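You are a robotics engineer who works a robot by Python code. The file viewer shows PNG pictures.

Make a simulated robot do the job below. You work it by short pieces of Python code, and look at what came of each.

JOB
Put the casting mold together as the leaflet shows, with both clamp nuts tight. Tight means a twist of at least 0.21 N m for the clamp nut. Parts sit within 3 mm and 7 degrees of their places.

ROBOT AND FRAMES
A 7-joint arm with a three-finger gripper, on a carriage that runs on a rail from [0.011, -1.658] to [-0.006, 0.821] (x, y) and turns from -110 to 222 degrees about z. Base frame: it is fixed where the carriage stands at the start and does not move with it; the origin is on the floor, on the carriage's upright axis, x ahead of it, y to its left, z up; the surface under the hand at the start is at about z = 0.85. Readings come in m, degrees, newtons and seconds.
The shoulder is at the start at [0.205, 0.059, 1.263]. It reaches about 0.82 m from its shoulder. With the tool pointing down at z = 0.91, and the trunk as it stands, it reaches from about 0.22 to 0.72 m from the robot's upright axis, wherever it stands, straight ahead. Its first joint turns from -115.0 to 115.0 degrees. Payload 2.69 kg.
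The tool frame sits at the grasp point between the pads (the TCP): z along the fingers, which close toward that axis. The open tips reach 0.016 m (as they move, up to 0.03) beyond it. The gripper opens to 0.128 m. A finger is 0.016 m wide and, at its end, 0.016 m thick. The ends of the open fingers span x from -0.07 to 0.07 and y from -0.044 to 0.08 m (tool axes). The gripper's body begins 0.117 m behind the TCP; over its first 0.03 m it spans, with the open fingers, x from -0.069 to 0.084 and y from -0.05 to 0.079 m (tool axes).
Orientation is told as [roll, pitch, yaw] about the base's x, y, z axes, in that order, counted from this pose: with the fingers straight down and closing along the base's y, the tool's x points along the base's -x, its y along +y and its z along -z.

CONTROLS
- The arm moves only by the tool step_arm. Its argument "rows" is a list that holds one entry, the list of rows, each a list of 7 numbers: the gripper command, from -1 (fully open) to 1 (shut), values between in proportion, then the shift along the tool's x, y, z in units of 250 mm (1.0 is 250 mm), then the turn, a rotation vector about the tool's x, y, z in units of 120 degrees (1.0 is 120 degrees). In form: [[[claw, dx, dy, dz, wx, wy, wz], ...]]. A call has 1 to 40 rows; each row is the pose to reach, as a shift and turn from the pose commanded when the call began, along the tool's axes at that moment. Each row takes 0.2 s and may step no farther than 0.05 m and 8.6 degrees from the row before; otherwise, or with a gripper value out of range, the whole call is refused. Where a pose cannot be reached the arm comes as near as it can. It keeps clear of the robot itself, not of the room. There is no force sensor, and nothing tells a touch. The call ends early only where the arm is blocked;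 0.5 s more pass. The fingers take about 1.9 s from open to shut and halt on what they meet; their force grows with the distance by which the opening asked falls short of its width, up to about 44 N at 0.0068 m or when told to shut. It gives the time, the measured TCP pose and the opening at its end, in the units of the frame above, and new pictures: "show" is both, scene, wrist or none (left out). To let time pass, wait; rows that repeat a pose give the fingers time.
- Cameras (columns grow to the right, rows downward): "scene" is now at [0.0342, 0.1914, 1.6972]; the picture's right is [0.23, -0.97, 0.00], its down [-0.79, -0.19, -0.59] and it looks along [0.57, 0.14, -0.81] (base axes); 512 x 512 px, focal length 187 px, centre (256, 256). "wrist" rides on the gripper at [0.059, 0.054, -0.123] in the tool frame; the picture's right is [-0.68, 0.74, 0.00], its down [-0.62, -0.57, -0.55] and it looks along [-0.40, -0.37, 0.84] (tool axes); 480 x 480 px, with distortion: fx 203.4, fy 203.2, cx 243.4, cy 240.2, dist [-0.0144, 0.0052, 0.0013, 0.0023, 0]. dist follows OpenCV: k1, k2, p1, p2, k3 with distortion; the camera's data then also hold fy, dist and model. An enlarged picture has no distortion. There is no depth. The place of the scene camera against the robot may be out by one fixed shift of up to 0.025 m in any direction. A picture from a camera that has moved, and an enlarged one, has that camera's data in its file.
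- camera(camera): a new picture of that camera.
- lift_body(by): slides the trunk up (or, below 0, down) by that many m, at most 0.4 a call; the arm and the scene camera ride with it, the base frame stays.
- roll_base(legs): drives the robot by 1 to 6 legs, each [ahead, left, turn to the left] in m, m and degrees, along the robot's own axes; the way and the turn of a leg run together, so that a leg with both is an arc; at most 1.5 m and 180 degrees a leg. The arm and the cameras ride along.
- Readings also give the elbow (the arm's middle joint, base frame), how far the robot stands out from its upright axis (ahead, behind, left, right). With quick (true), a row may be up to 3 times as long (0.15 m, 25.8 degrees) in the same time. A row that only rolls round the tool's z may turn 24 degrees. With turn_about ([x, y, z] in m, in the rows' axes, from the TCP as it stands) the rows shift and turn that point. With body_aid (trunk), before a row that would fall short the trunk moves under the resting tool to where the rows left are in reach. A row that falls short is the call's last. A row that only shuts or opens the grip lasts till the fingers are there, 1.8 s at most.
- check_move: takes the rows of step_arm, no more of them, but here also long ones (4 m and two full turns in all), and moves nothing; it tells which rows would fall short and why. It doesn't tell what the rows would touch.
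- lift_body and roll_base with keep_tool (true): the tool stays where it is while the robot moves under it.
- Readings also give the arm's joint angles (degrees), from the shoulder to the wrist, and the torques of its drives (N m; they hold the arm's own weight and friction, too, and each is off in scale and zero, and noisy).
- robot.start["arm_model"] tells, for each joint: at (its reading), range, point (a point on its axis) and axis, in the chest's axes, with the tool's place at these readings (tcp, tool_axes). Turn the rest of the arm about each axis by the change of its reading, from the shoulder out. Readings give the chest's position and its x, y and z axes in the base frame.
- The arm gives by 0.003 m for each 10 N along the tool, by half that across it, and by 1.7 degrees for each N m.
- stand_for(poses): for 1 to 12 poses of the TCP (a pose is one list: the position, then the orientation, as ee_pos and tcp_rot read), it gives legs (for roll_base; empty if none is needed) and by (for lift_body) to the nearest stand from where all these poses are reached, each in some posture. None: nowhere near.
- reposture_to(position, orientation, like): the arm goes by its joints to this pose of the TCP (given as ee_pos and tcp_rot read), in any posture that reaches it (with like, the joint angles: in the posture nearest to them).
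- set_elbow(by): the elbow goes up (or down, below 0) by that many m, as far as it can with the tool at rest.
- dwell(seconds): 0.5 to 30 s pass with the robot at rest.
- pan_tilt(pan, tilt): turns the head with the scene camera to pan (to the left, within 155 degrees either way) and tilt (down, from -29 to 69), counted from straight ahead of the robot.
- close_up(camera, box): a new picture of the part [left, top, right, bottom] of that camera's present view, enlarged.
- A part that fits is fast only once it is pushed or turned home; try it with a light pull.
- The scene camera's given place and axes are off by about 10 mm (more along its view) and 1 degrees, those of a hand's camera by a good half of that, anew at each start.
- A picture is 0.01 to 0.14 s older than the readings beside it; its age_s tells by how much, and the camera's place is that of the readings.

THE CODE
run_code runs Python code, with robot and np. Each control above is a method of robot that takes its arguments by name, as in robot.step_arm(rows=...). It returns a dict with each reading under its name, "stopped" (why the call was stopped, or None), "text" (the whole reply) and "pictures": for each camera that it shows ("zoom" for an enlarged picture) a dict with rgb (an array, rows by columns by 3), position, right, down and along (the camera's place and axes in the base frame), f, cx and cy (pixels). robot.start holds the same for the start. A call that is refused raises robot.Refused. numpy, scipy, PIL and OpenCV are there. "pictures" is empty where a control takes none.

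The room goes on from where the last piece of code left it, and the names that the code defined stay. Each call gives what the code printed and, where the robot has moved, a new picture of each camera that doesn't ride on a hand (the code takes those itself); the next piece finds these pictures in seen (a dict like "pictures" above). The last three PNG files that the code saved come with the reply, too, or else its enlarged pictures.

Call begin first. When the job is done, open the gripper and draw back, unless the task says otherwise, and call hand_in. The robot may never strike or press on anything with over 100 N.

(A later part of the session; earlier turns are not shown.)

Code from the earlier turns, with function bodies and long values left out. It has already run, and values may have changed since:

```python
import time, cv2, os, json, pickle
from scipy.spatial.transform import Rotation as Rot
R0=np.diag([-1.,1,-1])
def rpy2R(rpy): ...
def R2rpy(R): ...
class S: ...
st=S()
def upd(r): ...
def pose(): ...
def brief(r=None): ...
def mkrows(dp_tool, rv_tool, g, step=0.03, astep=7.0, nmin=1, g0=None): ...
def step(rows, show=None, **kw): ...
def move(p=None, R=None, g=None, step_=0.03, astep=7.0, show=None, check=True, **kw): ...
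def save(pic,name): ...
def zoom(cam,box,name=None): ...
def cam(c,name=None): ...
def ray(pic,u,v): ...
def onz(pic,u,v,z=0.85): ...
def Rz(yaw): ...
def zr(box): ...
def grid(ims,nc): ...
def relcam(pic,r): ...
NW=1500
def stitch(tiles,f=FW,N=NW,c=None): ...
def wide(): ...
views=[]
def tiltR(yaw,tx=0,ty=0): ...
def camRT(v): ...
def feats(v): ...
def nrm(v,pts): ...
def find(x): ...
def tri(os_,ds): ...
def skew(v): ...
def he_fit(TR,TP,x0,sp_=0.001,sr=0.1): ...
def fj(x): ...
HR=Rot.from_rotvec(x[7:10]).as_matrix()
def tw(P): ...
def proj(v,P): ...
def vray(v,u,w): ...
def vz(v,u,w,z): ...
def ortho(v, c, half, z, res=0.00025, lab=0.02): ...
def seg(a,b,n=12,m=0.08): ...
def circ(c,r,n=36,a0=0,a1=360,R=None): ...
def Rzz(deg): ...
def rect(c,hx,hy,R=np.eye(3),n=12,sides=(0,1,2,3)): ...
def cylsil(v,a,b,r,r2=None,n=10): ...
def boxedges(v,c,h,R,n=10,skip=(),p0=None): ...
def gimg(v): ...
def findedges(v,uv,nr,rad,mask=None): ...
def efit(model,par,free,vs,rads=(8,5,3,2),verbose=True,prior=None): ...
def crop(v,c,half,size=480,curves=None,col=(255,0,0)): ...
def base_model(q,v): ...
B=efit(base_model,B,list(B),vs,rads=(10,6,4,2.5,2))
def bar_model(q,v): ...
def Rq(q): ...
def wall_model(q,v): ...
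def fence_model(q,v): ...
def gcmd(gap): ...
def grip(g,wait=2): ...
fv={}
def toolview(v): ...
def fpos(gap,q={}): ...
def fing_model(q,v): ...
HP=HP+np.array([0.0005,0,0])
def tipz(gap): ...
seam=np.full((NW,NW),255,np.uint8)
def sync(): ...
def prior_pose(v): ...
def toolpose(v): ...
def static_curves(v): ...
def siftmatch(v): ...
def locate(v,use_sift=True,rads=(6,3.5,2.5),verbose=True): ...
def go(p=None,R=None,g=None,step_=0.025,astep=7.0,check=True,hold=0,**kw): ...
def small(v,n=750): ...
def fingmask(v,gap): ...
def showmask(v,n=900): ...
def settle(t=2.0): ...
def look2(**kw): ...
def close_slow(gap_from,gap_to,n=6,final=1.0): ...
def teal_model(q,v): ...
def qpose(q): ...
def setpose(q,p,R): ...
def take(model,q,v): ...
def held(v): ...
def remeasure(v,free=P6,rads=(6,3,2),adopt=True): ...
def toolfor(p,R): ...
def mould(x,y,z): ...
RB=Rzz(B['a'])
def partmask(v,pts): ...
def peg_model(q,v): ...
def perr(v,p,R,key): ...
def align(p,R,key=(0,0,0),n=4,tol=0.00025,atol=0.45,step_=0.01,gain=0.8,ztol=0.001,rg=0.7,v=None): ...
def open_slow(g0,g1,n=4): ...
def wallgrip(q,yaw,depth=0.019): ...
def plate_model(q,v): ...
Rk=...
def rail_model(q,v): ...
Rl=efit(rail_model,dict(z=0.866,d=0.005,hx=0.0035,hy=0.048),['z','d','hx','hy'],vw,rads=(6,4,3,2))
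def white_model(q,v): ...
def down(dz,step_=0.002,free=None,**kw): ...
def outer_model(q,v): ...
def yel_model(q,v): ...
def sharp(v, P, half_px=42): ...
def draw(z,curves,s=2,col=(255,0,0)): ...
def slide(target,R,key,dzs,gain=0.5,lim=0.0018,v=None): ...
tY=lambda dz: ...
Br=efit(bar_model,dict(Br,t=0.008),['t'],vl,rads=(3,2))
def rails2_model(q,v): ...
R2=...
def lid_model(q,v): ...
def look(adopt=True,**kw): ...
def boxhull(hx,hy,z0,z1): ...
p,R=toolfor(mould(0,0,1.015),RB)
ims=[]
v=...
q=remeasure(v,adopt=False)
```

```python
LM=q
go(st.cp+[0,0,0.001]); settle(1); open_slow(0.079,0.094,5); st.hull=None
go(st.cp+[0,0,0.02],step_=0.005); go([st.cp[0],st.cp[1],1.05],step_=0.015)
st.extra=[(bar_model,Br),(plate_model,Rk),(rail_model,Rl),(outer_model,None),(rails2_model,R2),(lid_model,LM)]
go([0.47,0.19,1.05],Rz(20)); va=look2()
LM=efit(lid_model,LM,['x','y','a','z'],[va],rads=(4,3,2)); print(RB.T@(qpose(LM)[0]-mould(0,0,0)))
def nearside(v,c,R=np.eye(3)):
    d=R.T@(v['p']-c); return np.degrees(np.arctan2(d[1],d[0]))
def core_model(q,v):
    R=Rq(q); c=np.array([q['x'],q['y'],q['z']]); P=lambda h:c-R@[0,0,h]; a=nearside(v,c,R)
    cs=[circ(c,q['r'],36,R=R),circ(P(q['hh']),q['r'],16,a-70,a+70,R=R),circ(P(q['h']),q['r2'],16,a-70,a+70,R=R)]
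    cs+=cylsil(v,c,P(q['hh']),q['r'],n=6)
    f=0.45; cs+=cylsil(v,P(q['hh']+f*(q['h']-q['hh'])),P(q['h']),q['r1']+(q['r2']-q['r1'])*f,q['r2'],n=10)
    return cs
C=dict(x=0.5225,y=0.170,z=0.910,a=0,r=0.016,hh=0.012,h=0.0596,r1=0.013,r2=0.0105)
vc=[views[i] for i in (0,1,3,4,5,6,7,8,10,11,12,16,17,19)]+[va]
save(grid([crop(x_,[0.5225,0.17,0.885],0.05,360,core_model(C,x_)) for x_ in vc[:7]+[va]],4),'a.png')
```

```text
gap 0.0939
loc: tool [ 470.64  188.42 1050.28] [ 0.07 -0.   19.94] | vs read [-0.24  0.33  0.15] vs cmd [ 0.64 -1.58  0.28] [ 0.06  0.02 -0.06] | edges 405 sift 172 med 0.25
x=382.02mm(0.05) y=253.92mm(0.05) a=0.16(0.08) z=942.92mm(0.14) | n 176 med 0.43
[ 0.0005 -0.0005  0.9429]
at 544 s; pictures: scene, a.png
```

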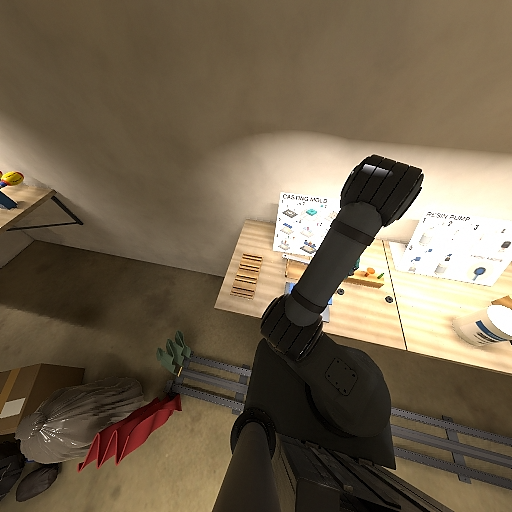

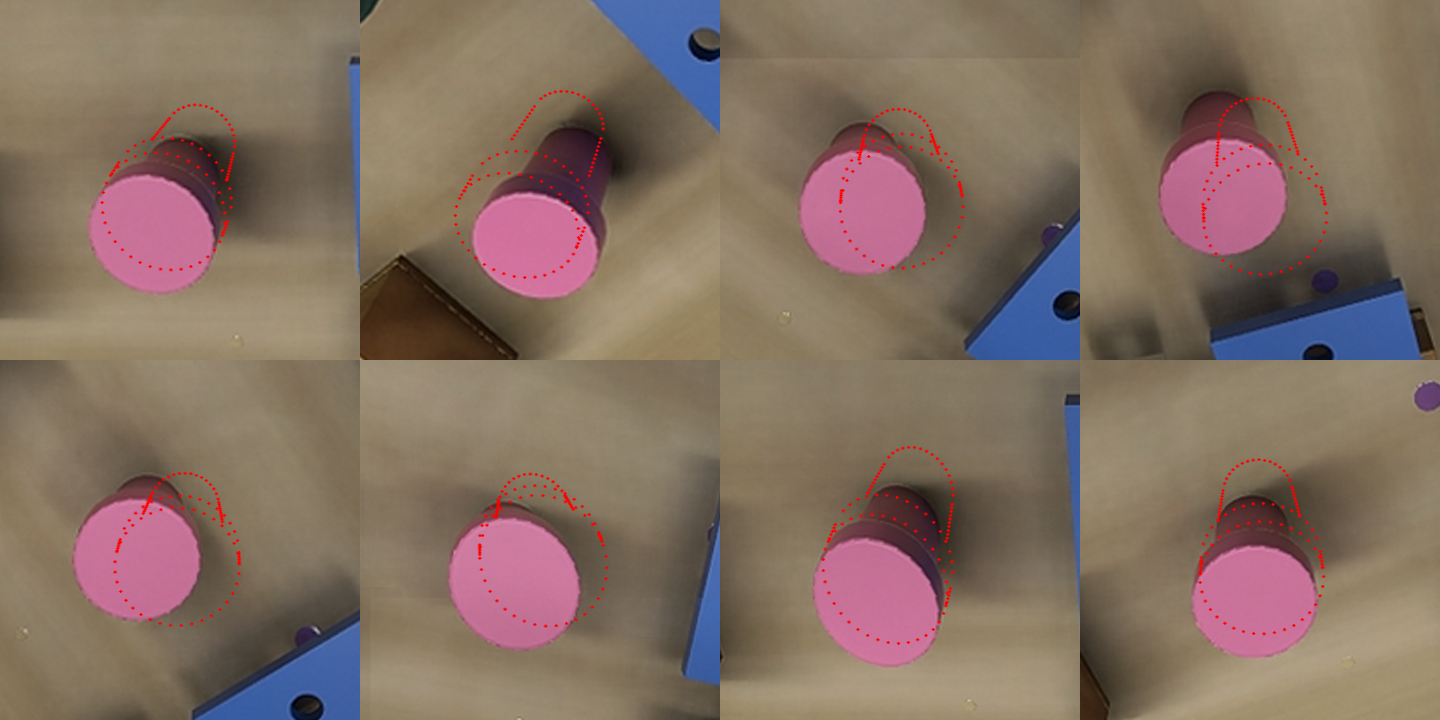

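```python
def blob_tri(vs_,P,half,test):
    os_=[];ds=[]
    for v_ in vs_:
        uv=proj(v_,P); h=int(half*v_['f']/((P-v_['p'])@v_['R'][:,2])); x0,y0=int(uv[0])-h,int(uv[1])-h
        if x0<0 or y0<0 or x0+2*h>NW or y0+2*h>NW: continue
        m=test(v_['rgb'][y0:y0+2*h,x0:x0+2*h].astype(int)).astype(np.uint8)
        n,lab,stt,cen=cv2.connectedComponentsWithStats(m)
        if n<2: continue
        k=1+stt[1:,4].argmax()
        if stt[k,4]<30: continue
        o,d=vray(v_,x0+cen[k,0]+.5,y0+cen[k,1]+.5); os_.append(o); ds.append(d)
    X_=tri(os_,ds)
    for _ in range(2):
        e_=np.array([np.linalg.norm(np.cross(X_-o,d)) for o,d in zip(os_,ds)]); k=e_<=max(np.median(e_)*1.5,0.0005)
        X_=tri([o for o,kk in zip(os_,k) if kk],[d for d,kk in zip(ds,k) if kk])
    return X_
X_=blob_tri(vc,np.array([0.528,0.165,0.91]),0.03,lambda a:(a[...,0]>170)&(a[...,0]-a[...,1]>55)&(a[...,2]>a[...,1]+20)); print(X_)
C.update(x=X_[0],y=X_[1],z=X_[2],h=X_[2]-0.8504)
C=efit(core_model,C,['x','y','z','r','hh','r1','r2'],vc,rads=(6,4,3,2)); C['h']=C['z']-0.8504
C=efit(core_model,C,['x','y','z','r','hh','r1','r2'],vc,rads=(3,2)); C['h']=C['z']-0.8504
save(grid([crop(x_,[C['x'],C['y'],0.885],0.045,360,core_model(C,x_)) for x_ in vc[:2]+vc[6:11]+[va]],4),'a.png')
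```

```text
[0.5317 0.164  0.9017]
x=531.89mm(0.04) y=164.20mm(0.03) z=902.45mm(0.10) r=16.64mm(0.03) hh=11.82mm(0.23) r1=13.55mm(0.25) r2=10.59mm(0.06) | n 1427 med 0.27
x=531.88mm(0.04) y=164.20mm(0.03) z=902.46mm(0.10) r=16.64mm(0.03) hh=11.86mm(0.23) r1=13.80mm(0.27) r2=10.43mm(0.07) | n 1424 med 0.29
at 544 s; pictures: a.png
```

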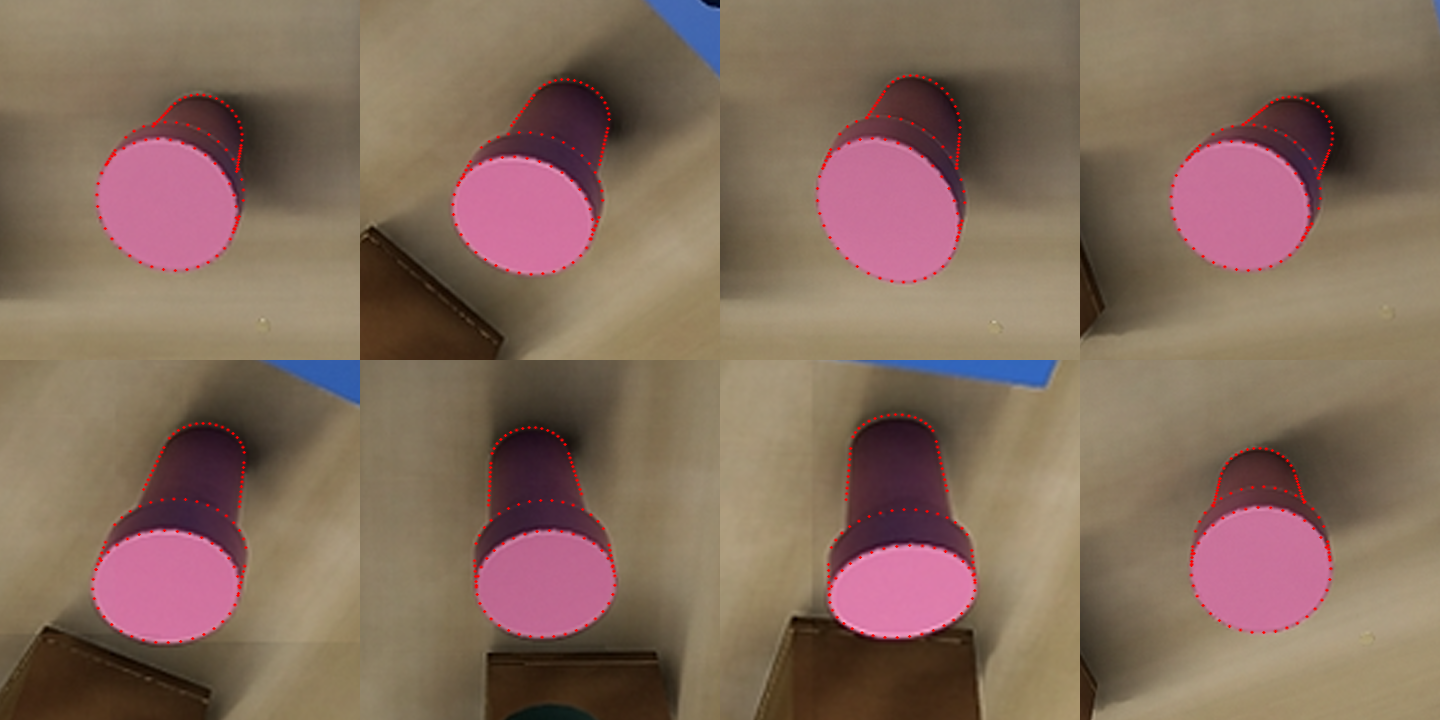

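```python
st.extra=[(bar_model,Br),(plate_model,Rk),(rail_model,Rl),(outer_model,None),(rails2_model,R2),(lid_model,LM),(core_model,C)]
Rg=Rz(43); pg=np.array([C['x'],C['y'],0.9217])
grip(gcmd(0.048))
go([pg[0],pg[1],1.03],Rg); go(pg+[0,0,0.03],Rg); v=look2()
go(pg+[0,0,0.014],Rg,step_=0.01); v=look2()
go(pg,st.cR,step_=0.005); v=look2()
st.extra=st.extra[:-1]
close_slow(0.048,0.028,8)
v=look2(); q=efit(core_model,dict(C,ax=0,ay=0),['x','y','ax','ay'],[v],rads=(6,4,3,2)); take(core_model,q,v)
go(st.cp+[0,0,0.02],step_=0.005); v=look2(); z=sharp(v,qpose(held(v))[0]-[0,0,0.015])
q=efit(core_model,held(v),['x','y','ax','ay'],[v],rads=(4,3,2)); take(core_model,q,v); brief()
save(draw(z,core_model(q,z)),'a.png')
```

```text
loc: tool [531.88 163.63 951.58] [ 0.01 -0.03 43.16] | vs read [ 0.29  0.36 -0.23] vs cmd [-0.   -0.57 -0.12] [ 0.03 -0.01  0.16] | edges 218 sift 137 med 0.32
loc: tool [531.36 165.31 935.64] [ 0.01 -0.04 43.16] | vs read [ 1.16  0.81 -0.11] vs cmd [-0.53  1.11 -0.06] [ 0.03 -0.02  0.16] | edges 213 sift 130 med 0.35
loc: tool [532.56 163.88 922.14] [-0.04 -0.03 43.15] | vs read [0.42 0.12 0.3 ] vs cmd [ 0.67 -0.33  0.44] [-0.04 -0.03 -0.01] | edges 212 sift 103 med 0.38
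gap 0.0335 -> 0.0335
loc: tool [532.52 163.8  922.24] [ 0.01  0.   43.18] | vs read [ 0.5  -0.02  0.37] vs cmd [-0.04 -0.07  0.11] [0.01 0.06 0.03] | edges 106 sift 91 med 0.35
x=532.60mm(0.12) y=163.30mm(0.16) ax=0.60(0.27) ay=0.41(0.21) | n 67 med 0.36
in hand [ 0.29 -0.43 19.79] [  0.59   0.39 -43.18]
loc: tool [532.5  163.98 941.32] [ 0.04  0.02 43.18] | vs read [ 0.66 -0.04  0.45] vs cmd [-0.02  0.18 -0.93] [ 0.01  0.03 -0.01] | edges 134 sift 100 med 0.28
x=532.59mm(0.15) y=163.52mm(0.16) ax=0.70(0.31) ay=0.26(0.27) | n 67 med 0.39
in hand [ 0.24 -0.41 19.79] [  0.68   0.22 -43.18]
t 564.6 pos [0.5323, 0.1638, 0.9413] rot [0.0, 0.0, 43.3] gap 0.0333 stopped None
   q [-48.9, 73.6, 53.7, 93.4, -9.7, 38.1, -78.1] tq [-0.19, -0.08, -15.99, -4.21, 0.12, 0.16, -0.09] elbow [0.3893, 0.2281, 1.398]
at 565 s; pictures: scene, a.png
```

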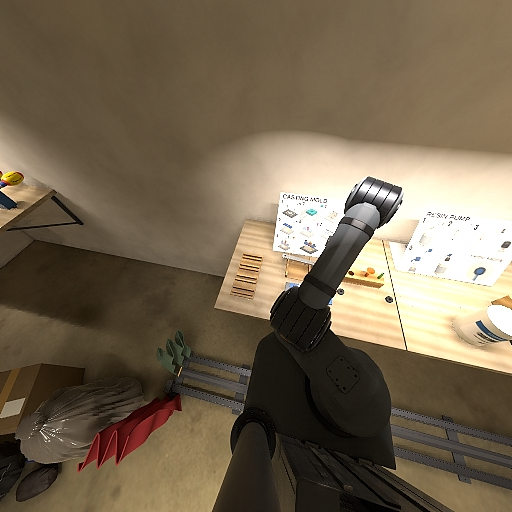

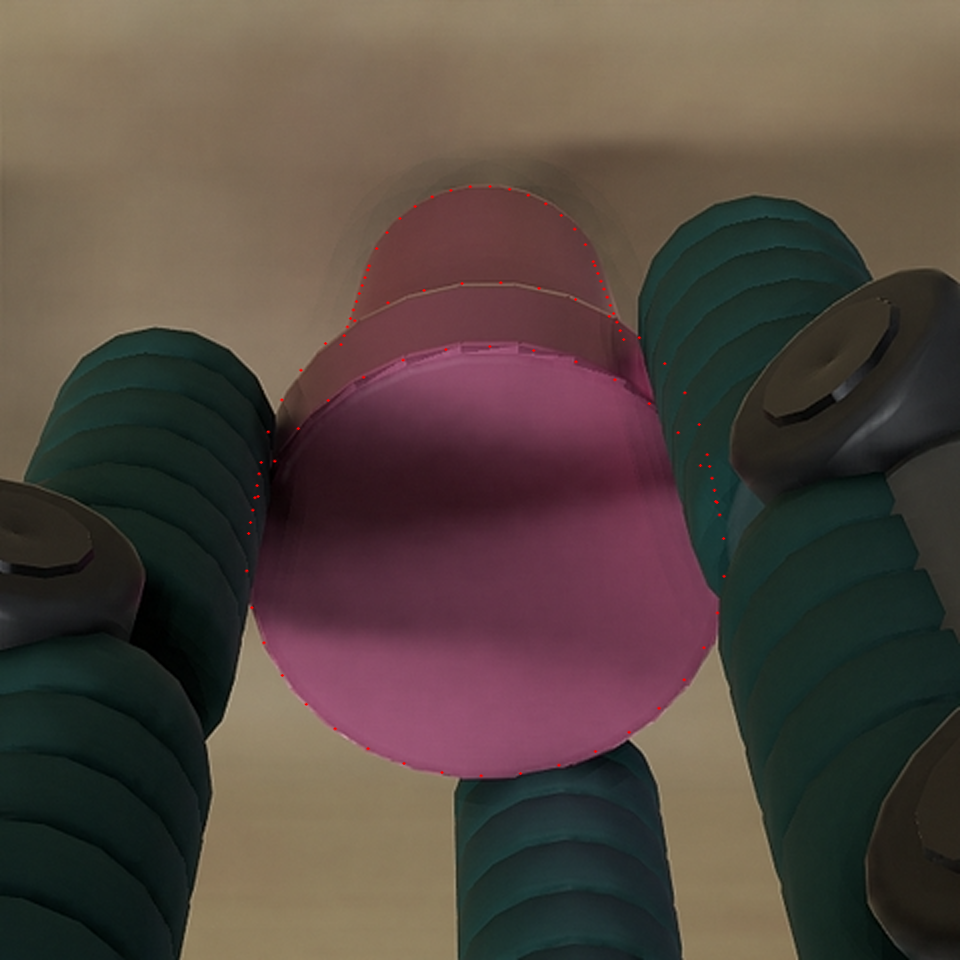

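```python
st.hull=np.vstack([circ([0,0,0.001],0.018,12),circ([0,0,-0.053],0.012,12)])
st.hR=R0@Rot.from_euler('xyz',[0.4,0.2,-43.18],degrees=True).as_matrix()
tC=lambda dz: np.array([LM['x'],LM['y'],0.9547+dz]); RC=np.eye(3)
p,R=toolfor(tC(0.05),RC)
go([st.cp[0],st.cp[1],1.075]); go([p[0],p[1],1.075],R); v=look2()
go(*toolfor(tC(0.055),RC),step_=0.01)
v=align(tC(0.044),RC,key=(0,0,-0.03),n=2,tol=0.0005,gain=0.6,atol=0.6); brief()
z=sharp(v,tC(0)); save(draw(z,core_model(held(v),z)+lid_model(LM,z)),'a.png')
```

```text
loc: tool [ 381.95  253.46 1076.25] [-0.65  0.04 43.17] | vs read [ 0.29 -0.41 -0.45] vs cmd [ 0.11 -1.06  1.25] [-0.1  -0.21 -0.01] | edges 632 sift 192 med 0.23
  part err mm [-1.8   1.85 10.71] deg [-0.12 -0.21 -0.04] | vs read [ 0.6  0.2 -0.1]
  part err mm [-0.37  1.2  -0.69] deg [-0.12 -0.21 -0.03] | vs read [ 1.1 -0.2  0.1]
  part err mm [ 1.07 -0.56 -0.87] deg [-0.12 -0.21 -0.03] | vs read [0.3 0.8 0. ]
t 580.0 pos [0.3824, 0.2529, 1.0172] rot [-0.6, 0.0, 43.2] gap 0.0333 stopped None
   q [-66.6, 88.7, 24.8, 131.0, -7.6, 27.2, -71.9] tq [0.18, -0.11, -10.57, -3.66, 0.18, 0.21, -0.1] elbow [0.2627, 0.3049, 1.4936]
at 580 s; pictures: scene, a.png
```

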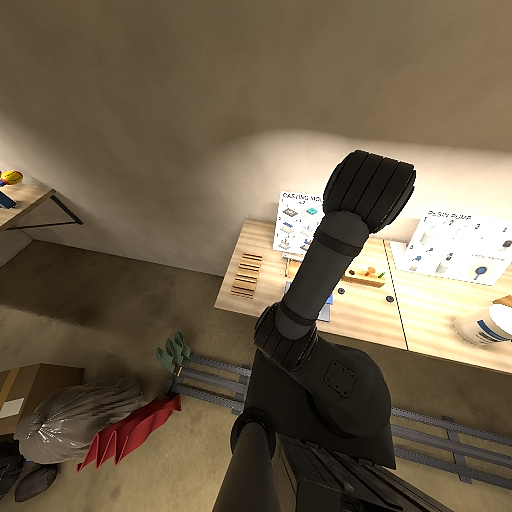

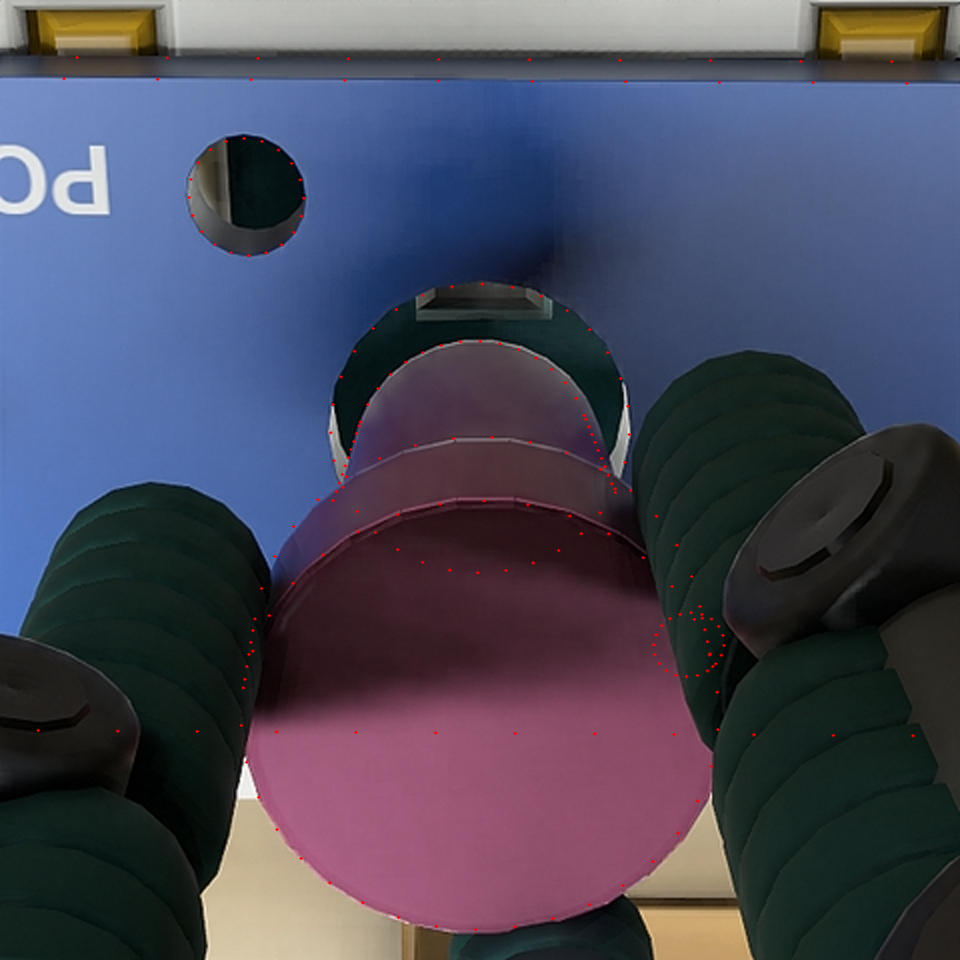

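```python
v=slide(tC(0),RC,(0,0,-0.012),[0.010,0.012,0.008,0.006,0.004],v=v,gain=0.45)
for i in range(6):
    if (v['tp']-st.cp)[2]<0.0012: v=down(0.0012)
print(perr(v,tC(0),RC,(0,0,0)))
q=remeasure(v,['x','y','z'],adopt=False); print('slip',((qpose(q)[0]-qpose(held(v))[0])*1e3).round(2))
z=sharp(v,tC(0)); save(draw(z,core_model(held(v),z)+lid_model(LM,z)),'a.png')
```

```text
down: tool vs cmd [-0.26  0.44  0.6 ] part(mould frame) [  0.75  -0.37 988.44] tq [0.16, -0.62, -10.83, -3.64, 0.09, 0.24, -0.15] gap 0.0333
  down: tool vs cmd [-1.33  1.04  0.05] part(mould frame) [ -0.46   0.17 975.89] tq [-0.22, -0.23, -11.15, -3.16, 0.1, 0.15, -0.12] gap 0.0333
  down: tool vs cmd [-0.2   0.58  0.37] part(mould frame) [  1.08  -0.6  968.21] tq [-0.07, -0.33, -11.1, -2.69, 0.12, 0.18, -0.07] gap 0.0333
  down: tool vs cmd [-0.91  0.18  0.81] part(mould frame) [  0.09  -0.97 962.64] tq [0.08, -0.18, -11.54, -2.67, 0.11, 0.1, -0.05] gap 0.0333
  down: tool vs cmd [-0.72  0.11  0.56] part(mould frame) [  0.45  -0.83 958.39] tq [-0.07, -0.47, -11.22, -2.86, 0.12, 0.17, -0.07] gap 0.0333
  down: tool vs cmd [-0.7   0.1   0.67] part(mould frame) [  0.47  -0.84 957.3 ] tq [0.0, -0.28, -11.39, -3.18, 0.16, 0.2, -0.04] gap 0.0333
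  down: tool vs cmd [-0.68  0.09  0.75] part(mould frame) [  0.48  -0.85 956.19] tq [0.26, -0.47, -11.4, -2.74, 0.13, 0.18, -0.06] gap 0.0333
  down: tool vs cmd [-0.65  0.08  0.86] part(mould frame) [  0.51  -0.85 955.1 ] tq [-0.25, -0.07, -11.31, -2.44, 0.11, 0.16, -0.06] gap 0.0333
  down: tool vs cmd [-0.71  0.07  1.35] part(mould frame) [  0.47  -0.87 954.38] tq [-0.5, -0.24, -10.85, -2.2, 0.14, 0.22, -0.05] gap 0.0333
(array([-0.    , -0.0003, -0.0003]), array([-0.1018, -0.2303, -0.0069]))
x=381.48mm(0.32) y=253.97mm(0.13) z=956.02mm(0.70) | n 40 med 0.22
slip [-0.51  0.37  1.64]
at 608 s; pictures: scene, a.png
```

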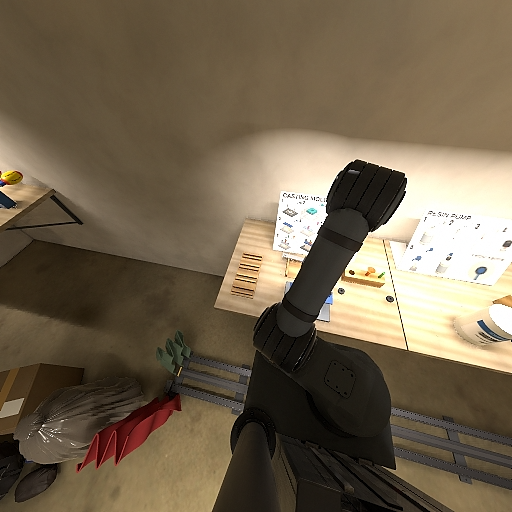

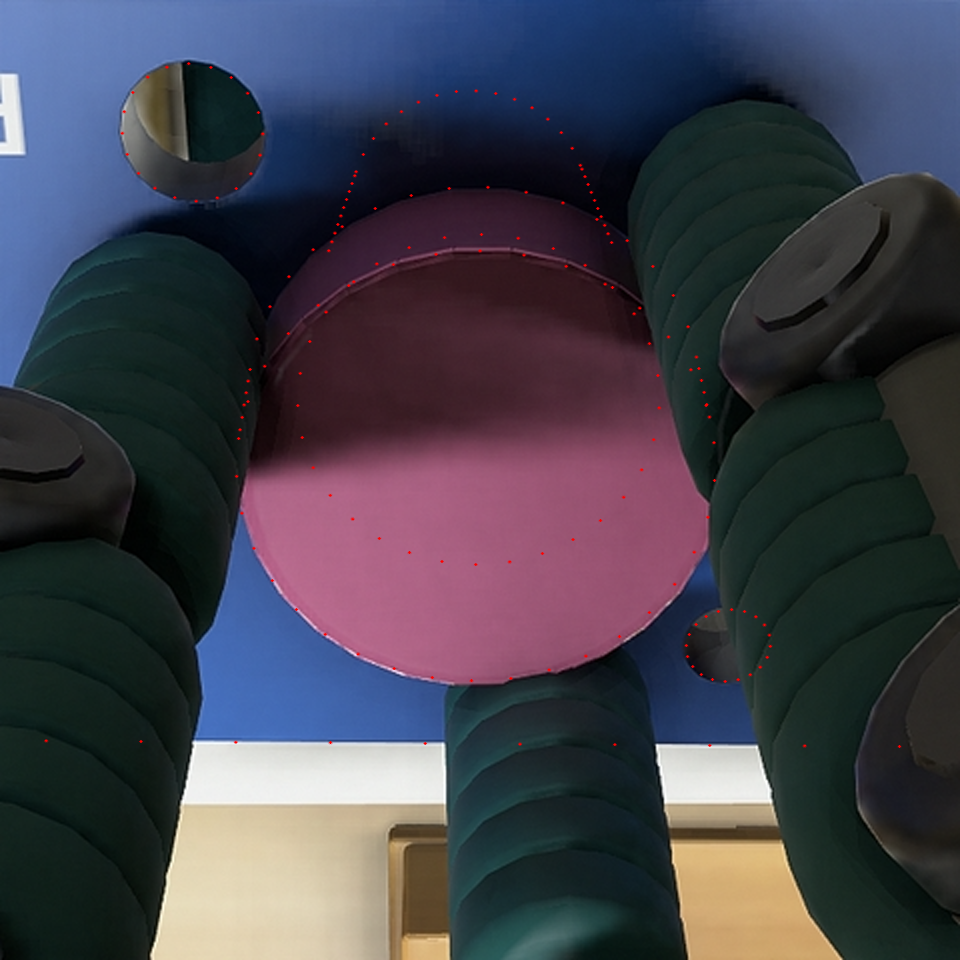

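```python
v=down(0.001)
CM=held(v)
go(st.cp+[0,0,0.0018]); settle(1); open_slow(0.028,0.046,6); st.hull=None
go(st.cp+[0,0,0.02],step_=0.005); go([st.cp[0],st.cp[1],1.04],step_=0.015)
def bar_model(q,v):
    R=Rq(q); c=np.array([q['x'],q['y'],q['z']])
    cs=boxedges(v,c-R@[0,0,q['t']/2],[q['hx'],q['hy'],q['t']/2],R,n=24)
    return cs+[circ(c+R@[0,s*q['ry'],0],q['rh'],24,R=R) for s in(1,-1)]
def lidtop_model(q,v): return lid_model(q,v)[:-3]+lid_model(q,v)[-2:]
def coretop_model(q,v): return core_model(q,v)[:1]
st.extra=[(bar_model,Br),(plate_model,Rk),(rail_model,Rl),(outer_model,None),(rails2_model,R2),(lidtop_model,LM)]
Rg=Rz(90+Br['a']); pg=np.array([Br['x'],Br['y'],0.8755+0.030])-Rg[:,1]*0.0063
grip(gcmd(0.050))
go([0.52,0.30,1.04],Rz(60)); va=look2()
go([pg[0],pg[1],1.0],Rg); go(pg+[0,0,0.03],Rg); v=look2()
go(pg+[0,0,0.014],Rg,step_=0.01); v=look2(); brief()
save(small(v,1000),'a.png'); save(crop(va,[Br['x'],Br['y'],0.875],0.1,1000,bar_model(Br,va)),'b.png')
```

```text
down: tool vs cmd [-0.6   0.13  2.31] part(mould frame) [  0.6   -0.81 954.35] tq [-0.11, -0.49, -10.64, -2.27, 0.08, 0.16, -0.12] gap 0.0333
gap 0.046
loc: tool [ 519.47  298.56 1041.08] [ 0.48 -0.17 59.78] | vs read [ 0.97 -0.54  0.16] vs cmd [-0.53 -1.44  1.08] [ 0.39  0.32 -0.22] | edges 598 sift 224 med 0.27
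loc: tool [591.7  307.13 934.97] [ 0.05  0.18 85.04] | vs read [-0.07 -0.02 -0.34] vs cmd [-0.33  0.07 -0.53] [-0.18  0.07  0.13] | edges 255 sift 45 med 0.45
loc: tool [592.57 307.21 919.6 ] [ 0.03  0.22 84.98] | vs read [0.71 0.16 0.15] vs cmd [0.54 0.15 0.1 ] [-0.22  0.05  0.08] | edges 264 sift 36 med 0.44
t 628.0 pos [0.5923, 0.3077, 0.9189] rot [0.1, 0.1, 84.9] gap 0.0498 stopped None
   q [-48.7, 52.1, 58.5, 84.8, -11.3, 42.6, -99.6] tq [-0.12, 0.0, -16.65, -4.12, 0.1, 0.15, -0.08] elbow [0.4257, 0.3173, 1.3651]
at 628 s; pictures: scene, a.png, b.png
```

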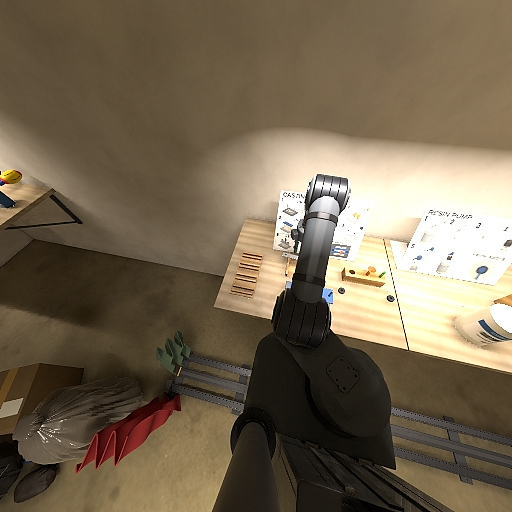

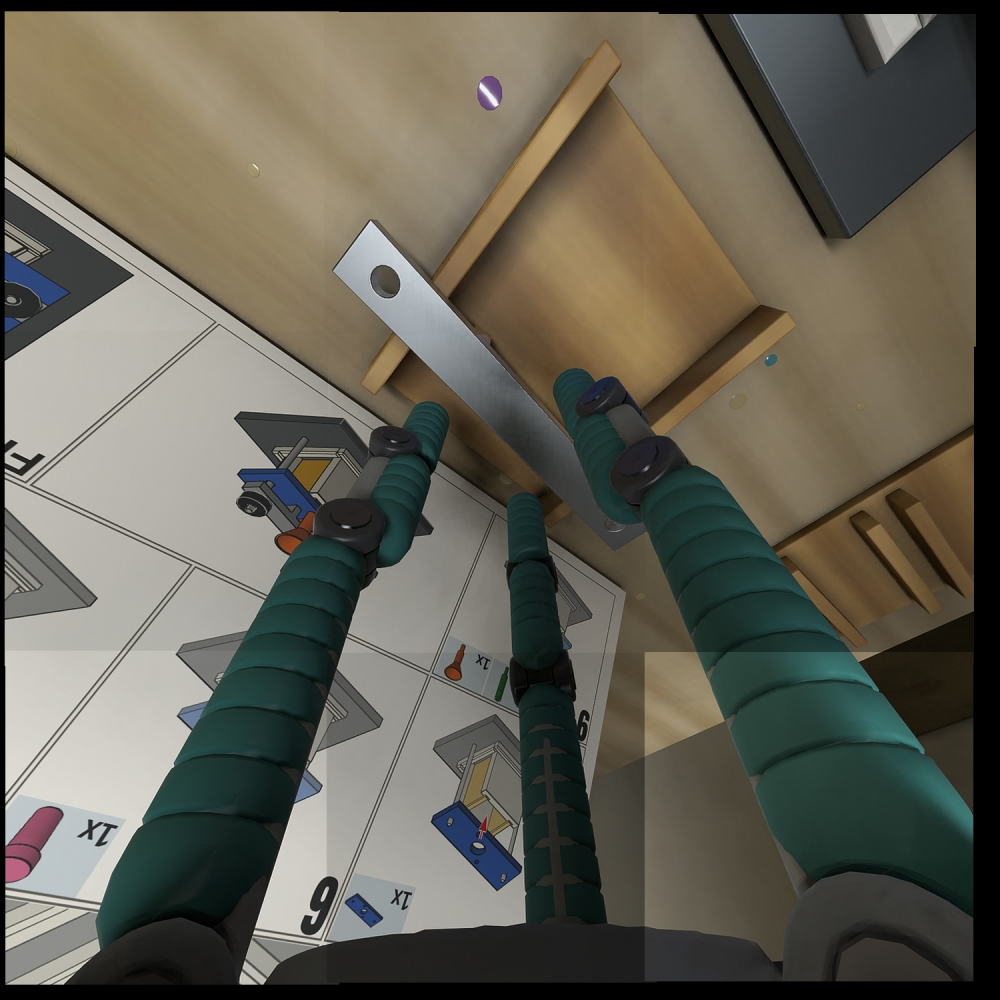

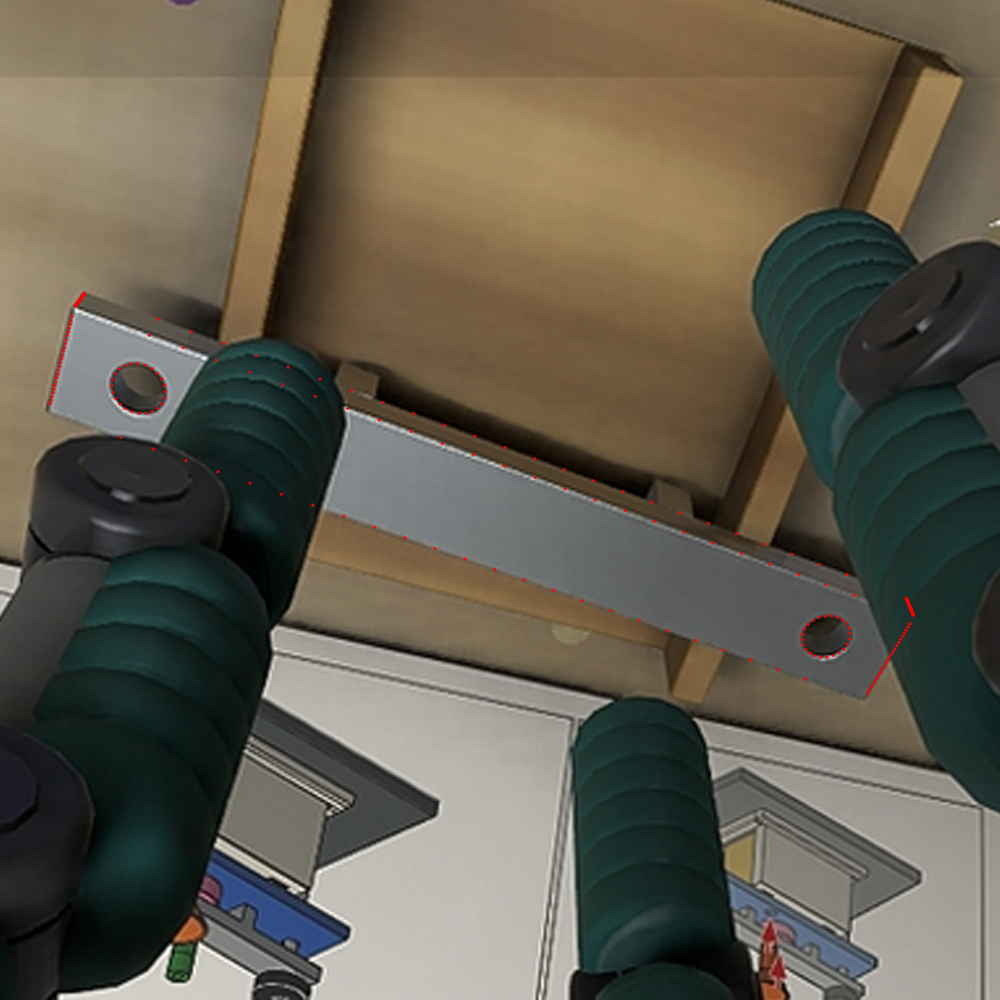

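```python
go(pg+[0,0,0.003],st.cR,step_=0.005); v=look2()
go(pg,st.cR,step_=0.002); v=look2()
st.extra=[e for e in st.extra if e[1] is not Br]
close_slow(0.050,0.029,7)
v=look2(); q=efit(bar_model,dict(Br,ax=0,ay=0),['x','y','a'],[v],rads=(8,4,3,2)); take(bar_model,q,v)
st.hull=boxhull(0.012,0.088,0.001,-0.024)
go(st.cp+[0,0,0.03],step_=0.005); v=look2(); q=remeasure(v,['x','y','a','ax'])
p,R=toolfor(mould(0,0,1.025),RB); print(p,R2rpy(R))
go([st.cp[0],st.cp[1],p[2]],step_=0.015); go(p,R,step_=0.015); v=look2(); q=remeasure(v,['x','y','a','ax']); brief()
save(crop(v,qpose(q)[0]-[0,0,0.02],0.12,1000,bar_model(q,v)),'a.png')
```

```text
loc: tool [592.62 307.66 908.63] [ 0.03  0.24 84.99] | vs read [0.29 0.31 0.02] vs cmd [0.59 0.61 0.13] [-0.02 -0.01  0.01] | edges 255 sift 21 med 0.44
loc: tool [591.51 307.37 905.34] [ 0.04  0.24 84.98] | vs read [0.68 0.22 0.16] vs cmd [-0.52  0.31 -0.16] [-0.    0.01 -0.  ] | edges 247 sift 23 med 0.47
gap 0.0343 -> 0.0343
loc: tool [591.32 307.34 905.37] [ 0.05  0.26 84.93] | vs read [0.59 0.23 0.21] vs cmd [-0.19 -0.03  0.03] [-0.02  0.02 -0.05] | edges 95 sift 29 med 0.45
x=585.09mm(0.10) y=307.46mm(0.04) a=-5.31(0.09) | n 112 med 0.23
in hand [ 0.32  6.19 21.88] [  0.26  -0.05 -90.25]
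loc: tool [592.   306.58 934.19] [ 0.05  0.21 84.98] | vs read [-0.17  0.32  0.4 ] vs cmd [ 0.69 -0.76 -1.18] [ 0.05 -0.    0.05] | edges 125 sift 44 med 0.47
x=585.76mm(0.08) y=306.75mm(0.16) a=-5.26(0.11) ax=-0.03(0.49) | n 116 med 0.25
in hand [ 0.3   6.22 21.88] [  0.18  -0.05 -90.24]
[0.3878 0.2549 1.0469] [ 0.0518  0.1814 90.585 ]
loc: tool [ 387.5   256.1  1047.75] [-0.04 -0.1  90.35] | vs read [0.8  0.31 0.36] vs cmd [-0.26  1.21  0.87] [ 0.29 -0.09 -0.23] | edges 268 sift 146 med 0.3
x=381.35mm(0.08) y=255.72mm(0.10) a=0.11(0.08) ax=0.59(0.28) | n 108 med 0.2
in hand [ 0.38  6.17 21.88] [  0.49  -0.05 -90.24]
t 649.9 pos [0.3874, 0.2566, 1.0474] rot [0.0, -0.1, 90.4] gap 0.0343 stopped None
   q [-55.8, 76.7, 15.3, 134.5, -8.7, 35.0, -120.8] tq [-0.23, 0.15, -9.18, -4.14, 0.08, 0.2, -0.04] elbow [0.2511, 0.3073, 1.5112]
at 650 s; pictures: scene, a.png
```

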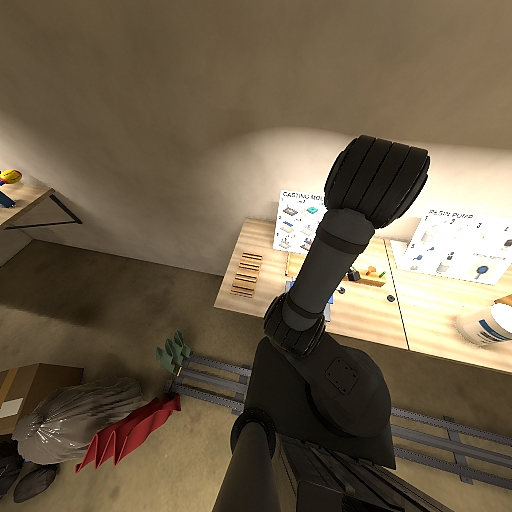

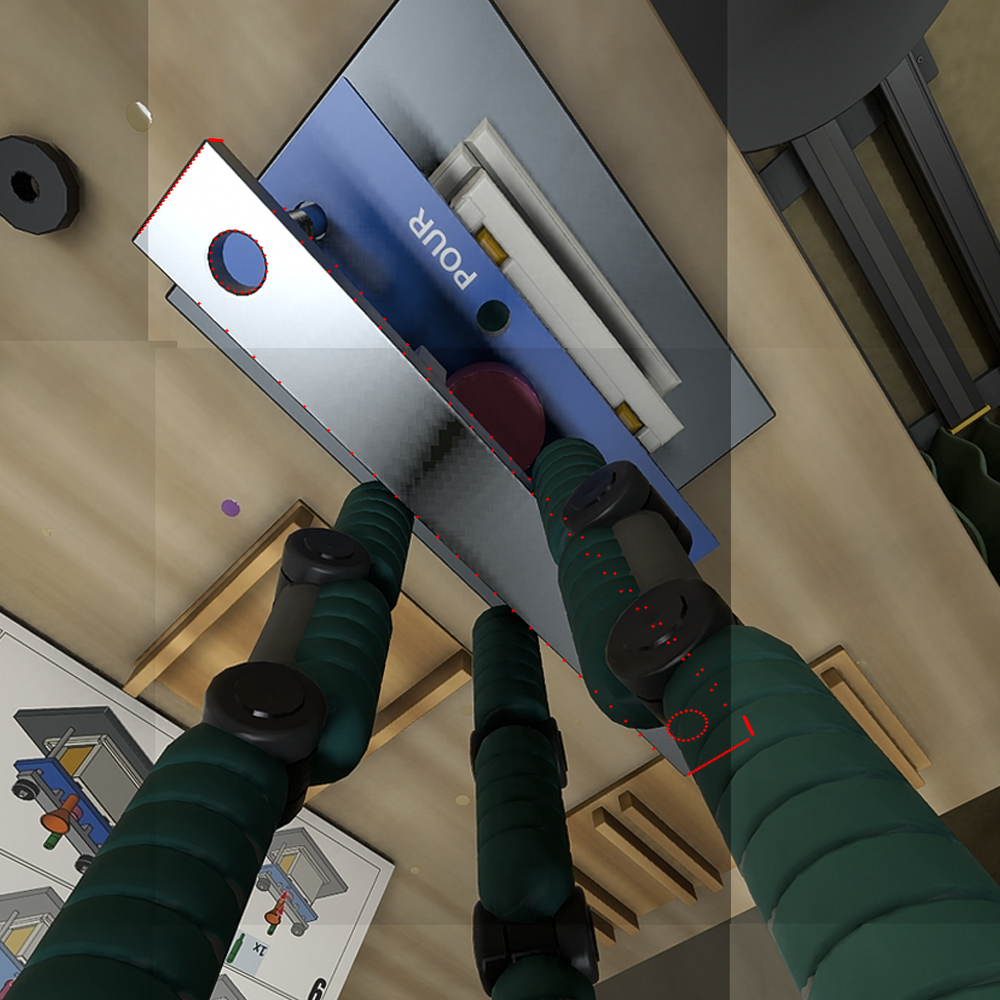

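```python
st.hp=np.array([0.33,6.2,21.88])*1e-3; st.hR=R0@Rot.from_euler('xyz',[0.26,-0.05,-90.18],degrees=True).as_matrix()
go(*toolfor(mould(0,0,1.008),RB),step_=0.005)
v=align(mould(0,0,0.9975),RB,key=(0,0,-0.009),n=3,tol=0.0004,gain=0.6,atol=np.array([0.5,0.6,0.33]))
z=sharp(v,mould(0,-0.072,0.99)); im=draw(z,bar_model(held(v),z)+base_model(B,z),s=1)
ep,er=perr(v,mould(0,0,0.9975),RB,(0,0,-0.009))
go(st.cp+[-0.5*ep[0],-0.5*ep[1],-0.002-ep[2]],hold=2)
v=down(0.005)
z=sharp(v,mould(0,-0.072,0.99)); save(np.hstack([im,draw(z,bar_model(held(v),z)+base_model(B,z),s=1)]),'a.png')
```

```text
part err mm [-0.72 -0.46  9.5 ] deg [-0.07 -0.2  -0.16] | vs read [-0.   1.   0.2]
  part err mm [-0.72  0.28 -0.72] deg [-0.09 -0.17 -0.16] | vs read [ 0.5 -0.1 -0.8]
  part err mm [ 0.51 -0.47 -0.  ] deg [-0.09 -0.17 -0.17] | vs read [ 0.2 -0.  -0.4]
  part err mm [ 0.5  -0.48 -0.  ] deg [-0.09 -0.17 -0.16] | vs read [ 0.2 -0.  -0.4]
  down: tool vs cmd [-0.4   0.34  0.13] part(mould frame) [ -0.19   0.11 990.63] tq [-0.1, -0.27, -11.16, -3.52, 0.11, 0.21, -0.11] gap 0.034
at 664 s; pictures: scene, a.png
```

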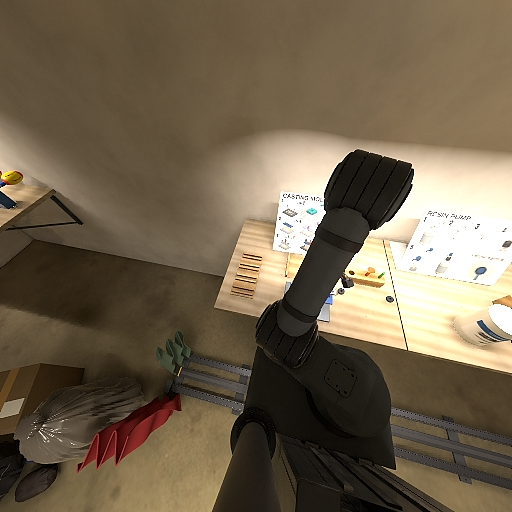

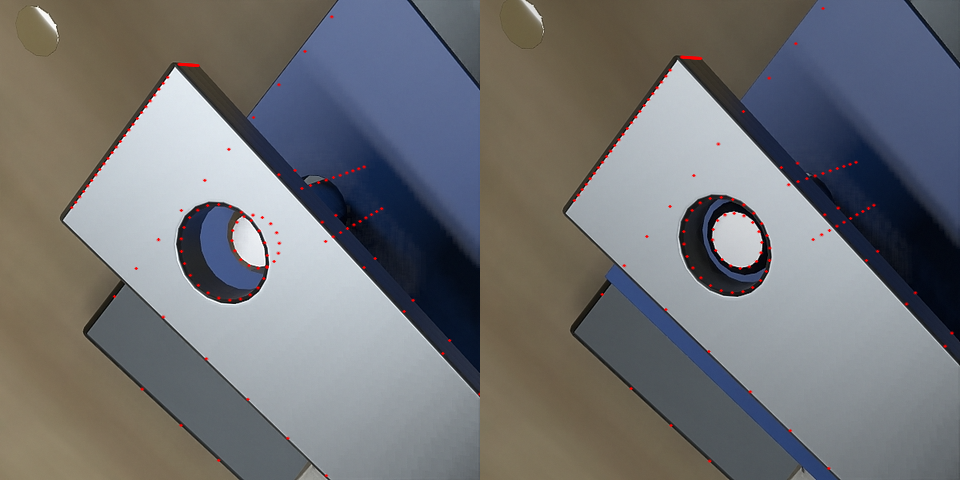

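```python
v=slide(mould(0,0,0.965),RB,(0,0,0),[0.005,0.008,0.006,0.003],v=v,gain=0.35,lim=0.0014)
for i in range(8):
    if (v['tp']-st.cp)[2]<0.0013: v=down(0.0012)
q=remeasure(v,['x','y','z','a','ax'],adopt=False); print('slip',((qpose(q)[0]-qpose(held(v))[0])*1e3).round(2))
save(crop(v,qpose(q)[0]-[0,0,0.0],0.11,900,bar_model(q,v)),'a.png')
```

```text
down: tool vs cmd [-0.38  0.29  0.12] part(mould frame) [ -0.09   0.03 985.62] tq [0.29, -0.38, -11.32, -3.26, 0.1, 0.17, -0.08] gap 0.034
  down: tool vs cmd [-0.27  0.39  1.36] part(mould frame) [  0.05   0.11 978.86] tq [-0.13, -0.08, -11.12, -3.07, 0.12, 0.14, -0.11] gap 0.034
  down: tool vs cmd [-0.41  0.33  0.96] part(mould frame) [ -0.11   0.01 972.46] tq [-0.48, -0.24, -11.39, -2.86, 0.09, 0.16, -0.08] gap 0.034
  down: tool vs cmd [-0.34  0.38  0.91] part(mould frame) [ -0.     0.05 969.42] tq [-0.05, -0.32, -11.1, -2.84, 0.13, 0.14, -0.11] gap 0.034
  down: tool vs cmd [-0.28  0.41  0.79] part(mould frame) [  0.06   0.09 968.09] tq [-0.46, -0.17, -11.29, -2.87, 0.07, 0.15, -0.15] gap 0.034
  down: tool vs cmd [-0.27  0.43  0.68] part(mould frame) [  0.07   0.1  966.78] tq [-0.11, -0.1, -11.52, -2.69, 0.08, 0.2, -0.08] gap 0.034
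  down: tool vs cmd [-0.89  0.08  0.75] part(mould frame) [ -0.55  -0.24 965.65] tq [-0.2, -0.28, -11.46, -2.9, 0.09, 0.22, -0.1] gap 0.034
  down: tool vs cmd [-0.85  0.1   0.71] part(mould frame) [ -0.5   -0.22 964.41] tq [-0.05, -0.51, -11.57, -2.91, 0.05, 0.14, -0.1] gap 0.034
  down: tool vs cmd [-0.77  0.14  1.28] part(mould frame) [ -0.43  -0.18 963.78] tq [-0.24, -0.25, -11.42, -2.78, 0.08, 0.14, -0.05] gap 0.034
  down: tool vs cmd [-0.75  0.08  2.3 ] part(mould frame) [ -0.44  -0.21 963.61] tq [-0.14, -0.21, -10.45, -2.28, 0.09, 0.14, -0.08] gap 0.034
x=380.99mm(0.10) y=254.50mm(0.14) z=963.96mm(0.31) a=0.03(0.09) ax=-0.50(0.31) | n 110 med 0.21
slip [-0.09  0.25  0.36]
at 692 s; pictures: scene, a.png
```

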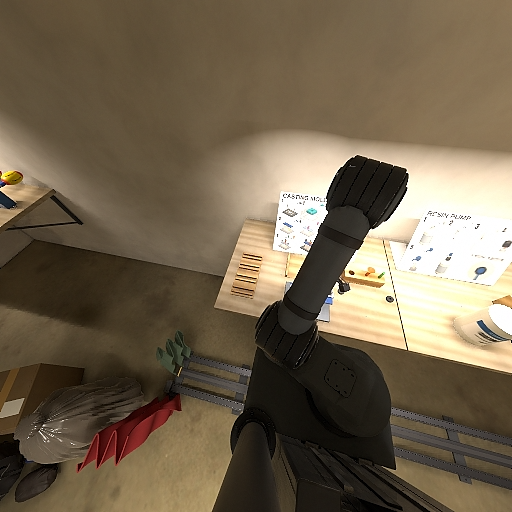

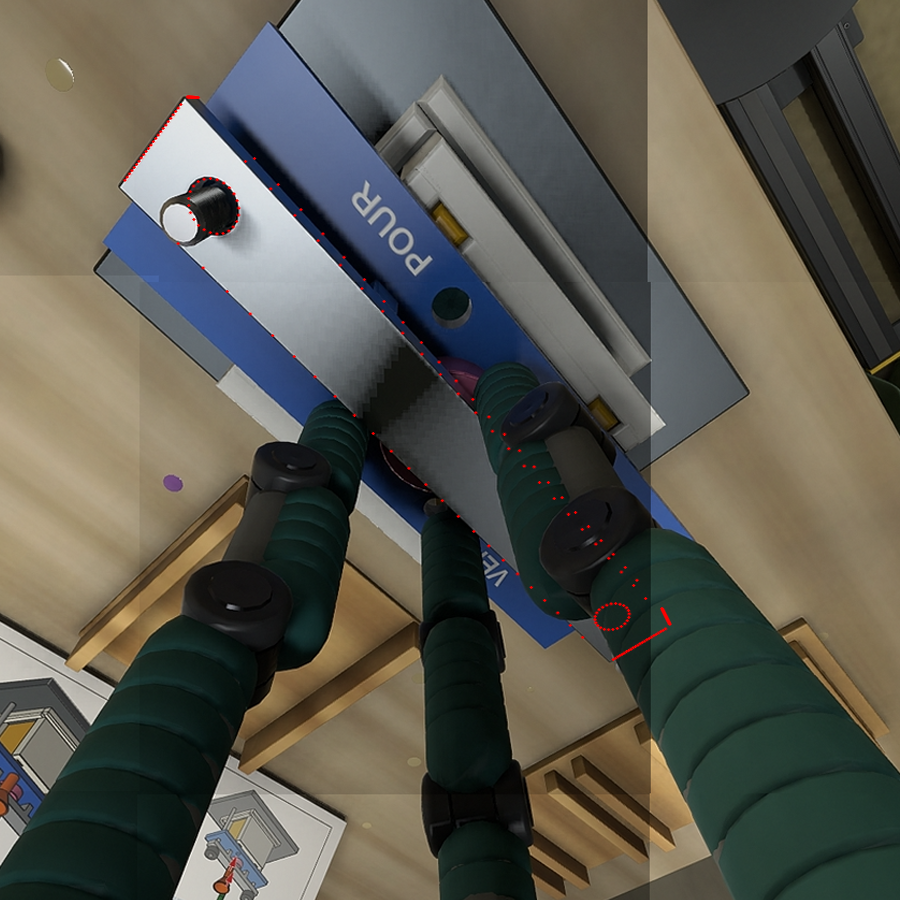

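```python
BM=held(v)
go(st.cp+[0,0,0.002]); settle(1); open_slow(0.029,0.048,6); st.hull=None
go(st.cp+[0,0,0.02],step_=0.005); go([st.cp[0],st.cp[1],1.045],step_=0.015)
st.extra=[(plate_model,Rk),(rail_model,Rl),(outer_model,None),(rails2_model,R2),(lidtop_model,LM),(bar_model,BM)]
go([0.44,0.12,1.04],Rz(110)); va=look2()
BM.update(efit(bar_model,BM,['x','y','a','z'],[va],rads=(4,3,2))); print(RB.T@(qpose(BM)[0]-mould(0,0,0)))
def nut_model(q,v):
    R=Rq(q); c=np.array([q['x'],q['y'],q['z']]); a=nearside(v,c,R); P=c-R@[0,0,q['h']]
    return [circ(c,q['r'],48,R=R),circ(P,q['r'],24,a-70,a+70,R=R),circ(c,q['rh'],24,R=R)]+cylsil(v,c,P,q['r'],n=4)
N1=dict(x=0.462,y=0.1008,z=0.8644,a=0,r=0.015,h=0.014,rh=0.0045); N2=dict(N1,x=0.4715,y=-0.1105)
vn1=[views[i] for i in (0,1,3,4,5,6,8,10,11,16,17,18,19)]+[va]; vn2=[views[i] for i in (0,3,5,17,18)]+[fv[0.07]]
prior_pose(fv[0.07]); vn2=vn2[:-1]
N1=efit(nut_model,N1,['x','y','z','r','rh','h'],vn1,rads=(6,4,3,2))
N2=efit(nut_model,dict(N1,x=0.4715,y=-0.1105),['x','y','z'],vn2,rads=(8,4,3,2))
z=sharp(va,qpose(N1)[0]); z2=sharp(va,mould(0,0.072,0.975)); z3=sharp(va,mould(0,-0.072,0.975))
save(grid([crop(z,qpose(N1)[0],0.025,480,nut_model(N1,z)),crop(z2,mould(0,0.072,0.975),0.025,480),crop(z3,mould(0,-0.072,0.975),0.025,480)]+[crop(x_,qpose(N2)[0],0.025,480,nut_model(N2,x_)) for x_ in (views[0],views[17],views[18])],3),'a.png')
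```

```text
gap 0.0477
loc: tool [ 441.01  121.85 1040.35] [ -0.01  -0.01 110.17] | vs read [-0.58 -0.05 -0.47] vs cmd [1.01 1.85 0.35] [ 0.01 -0.    0.17] | edges 405 sift 162 med 0.25
x=380.42mm(1.36) y=268.21mm(16.07) a=-0.08(0.23) z=954.22mm(11.26) | n 72 med 0.28
[-0.001   0.0138  0.9542]
x=462.27mm(0.03) y=101.76mm(0.03) z=865.75mm(0.11) r=14.68mm(0.03) rh=4.63mm(0.06) h=9.36mm(0.22) | n 1322 med 0.36
x=470.80mm(0.05) y=-109.17mm(0.13) z=865.82mm(0.23) | n 449 med 0.41
at 702 s; pictures: scene, a.png
```

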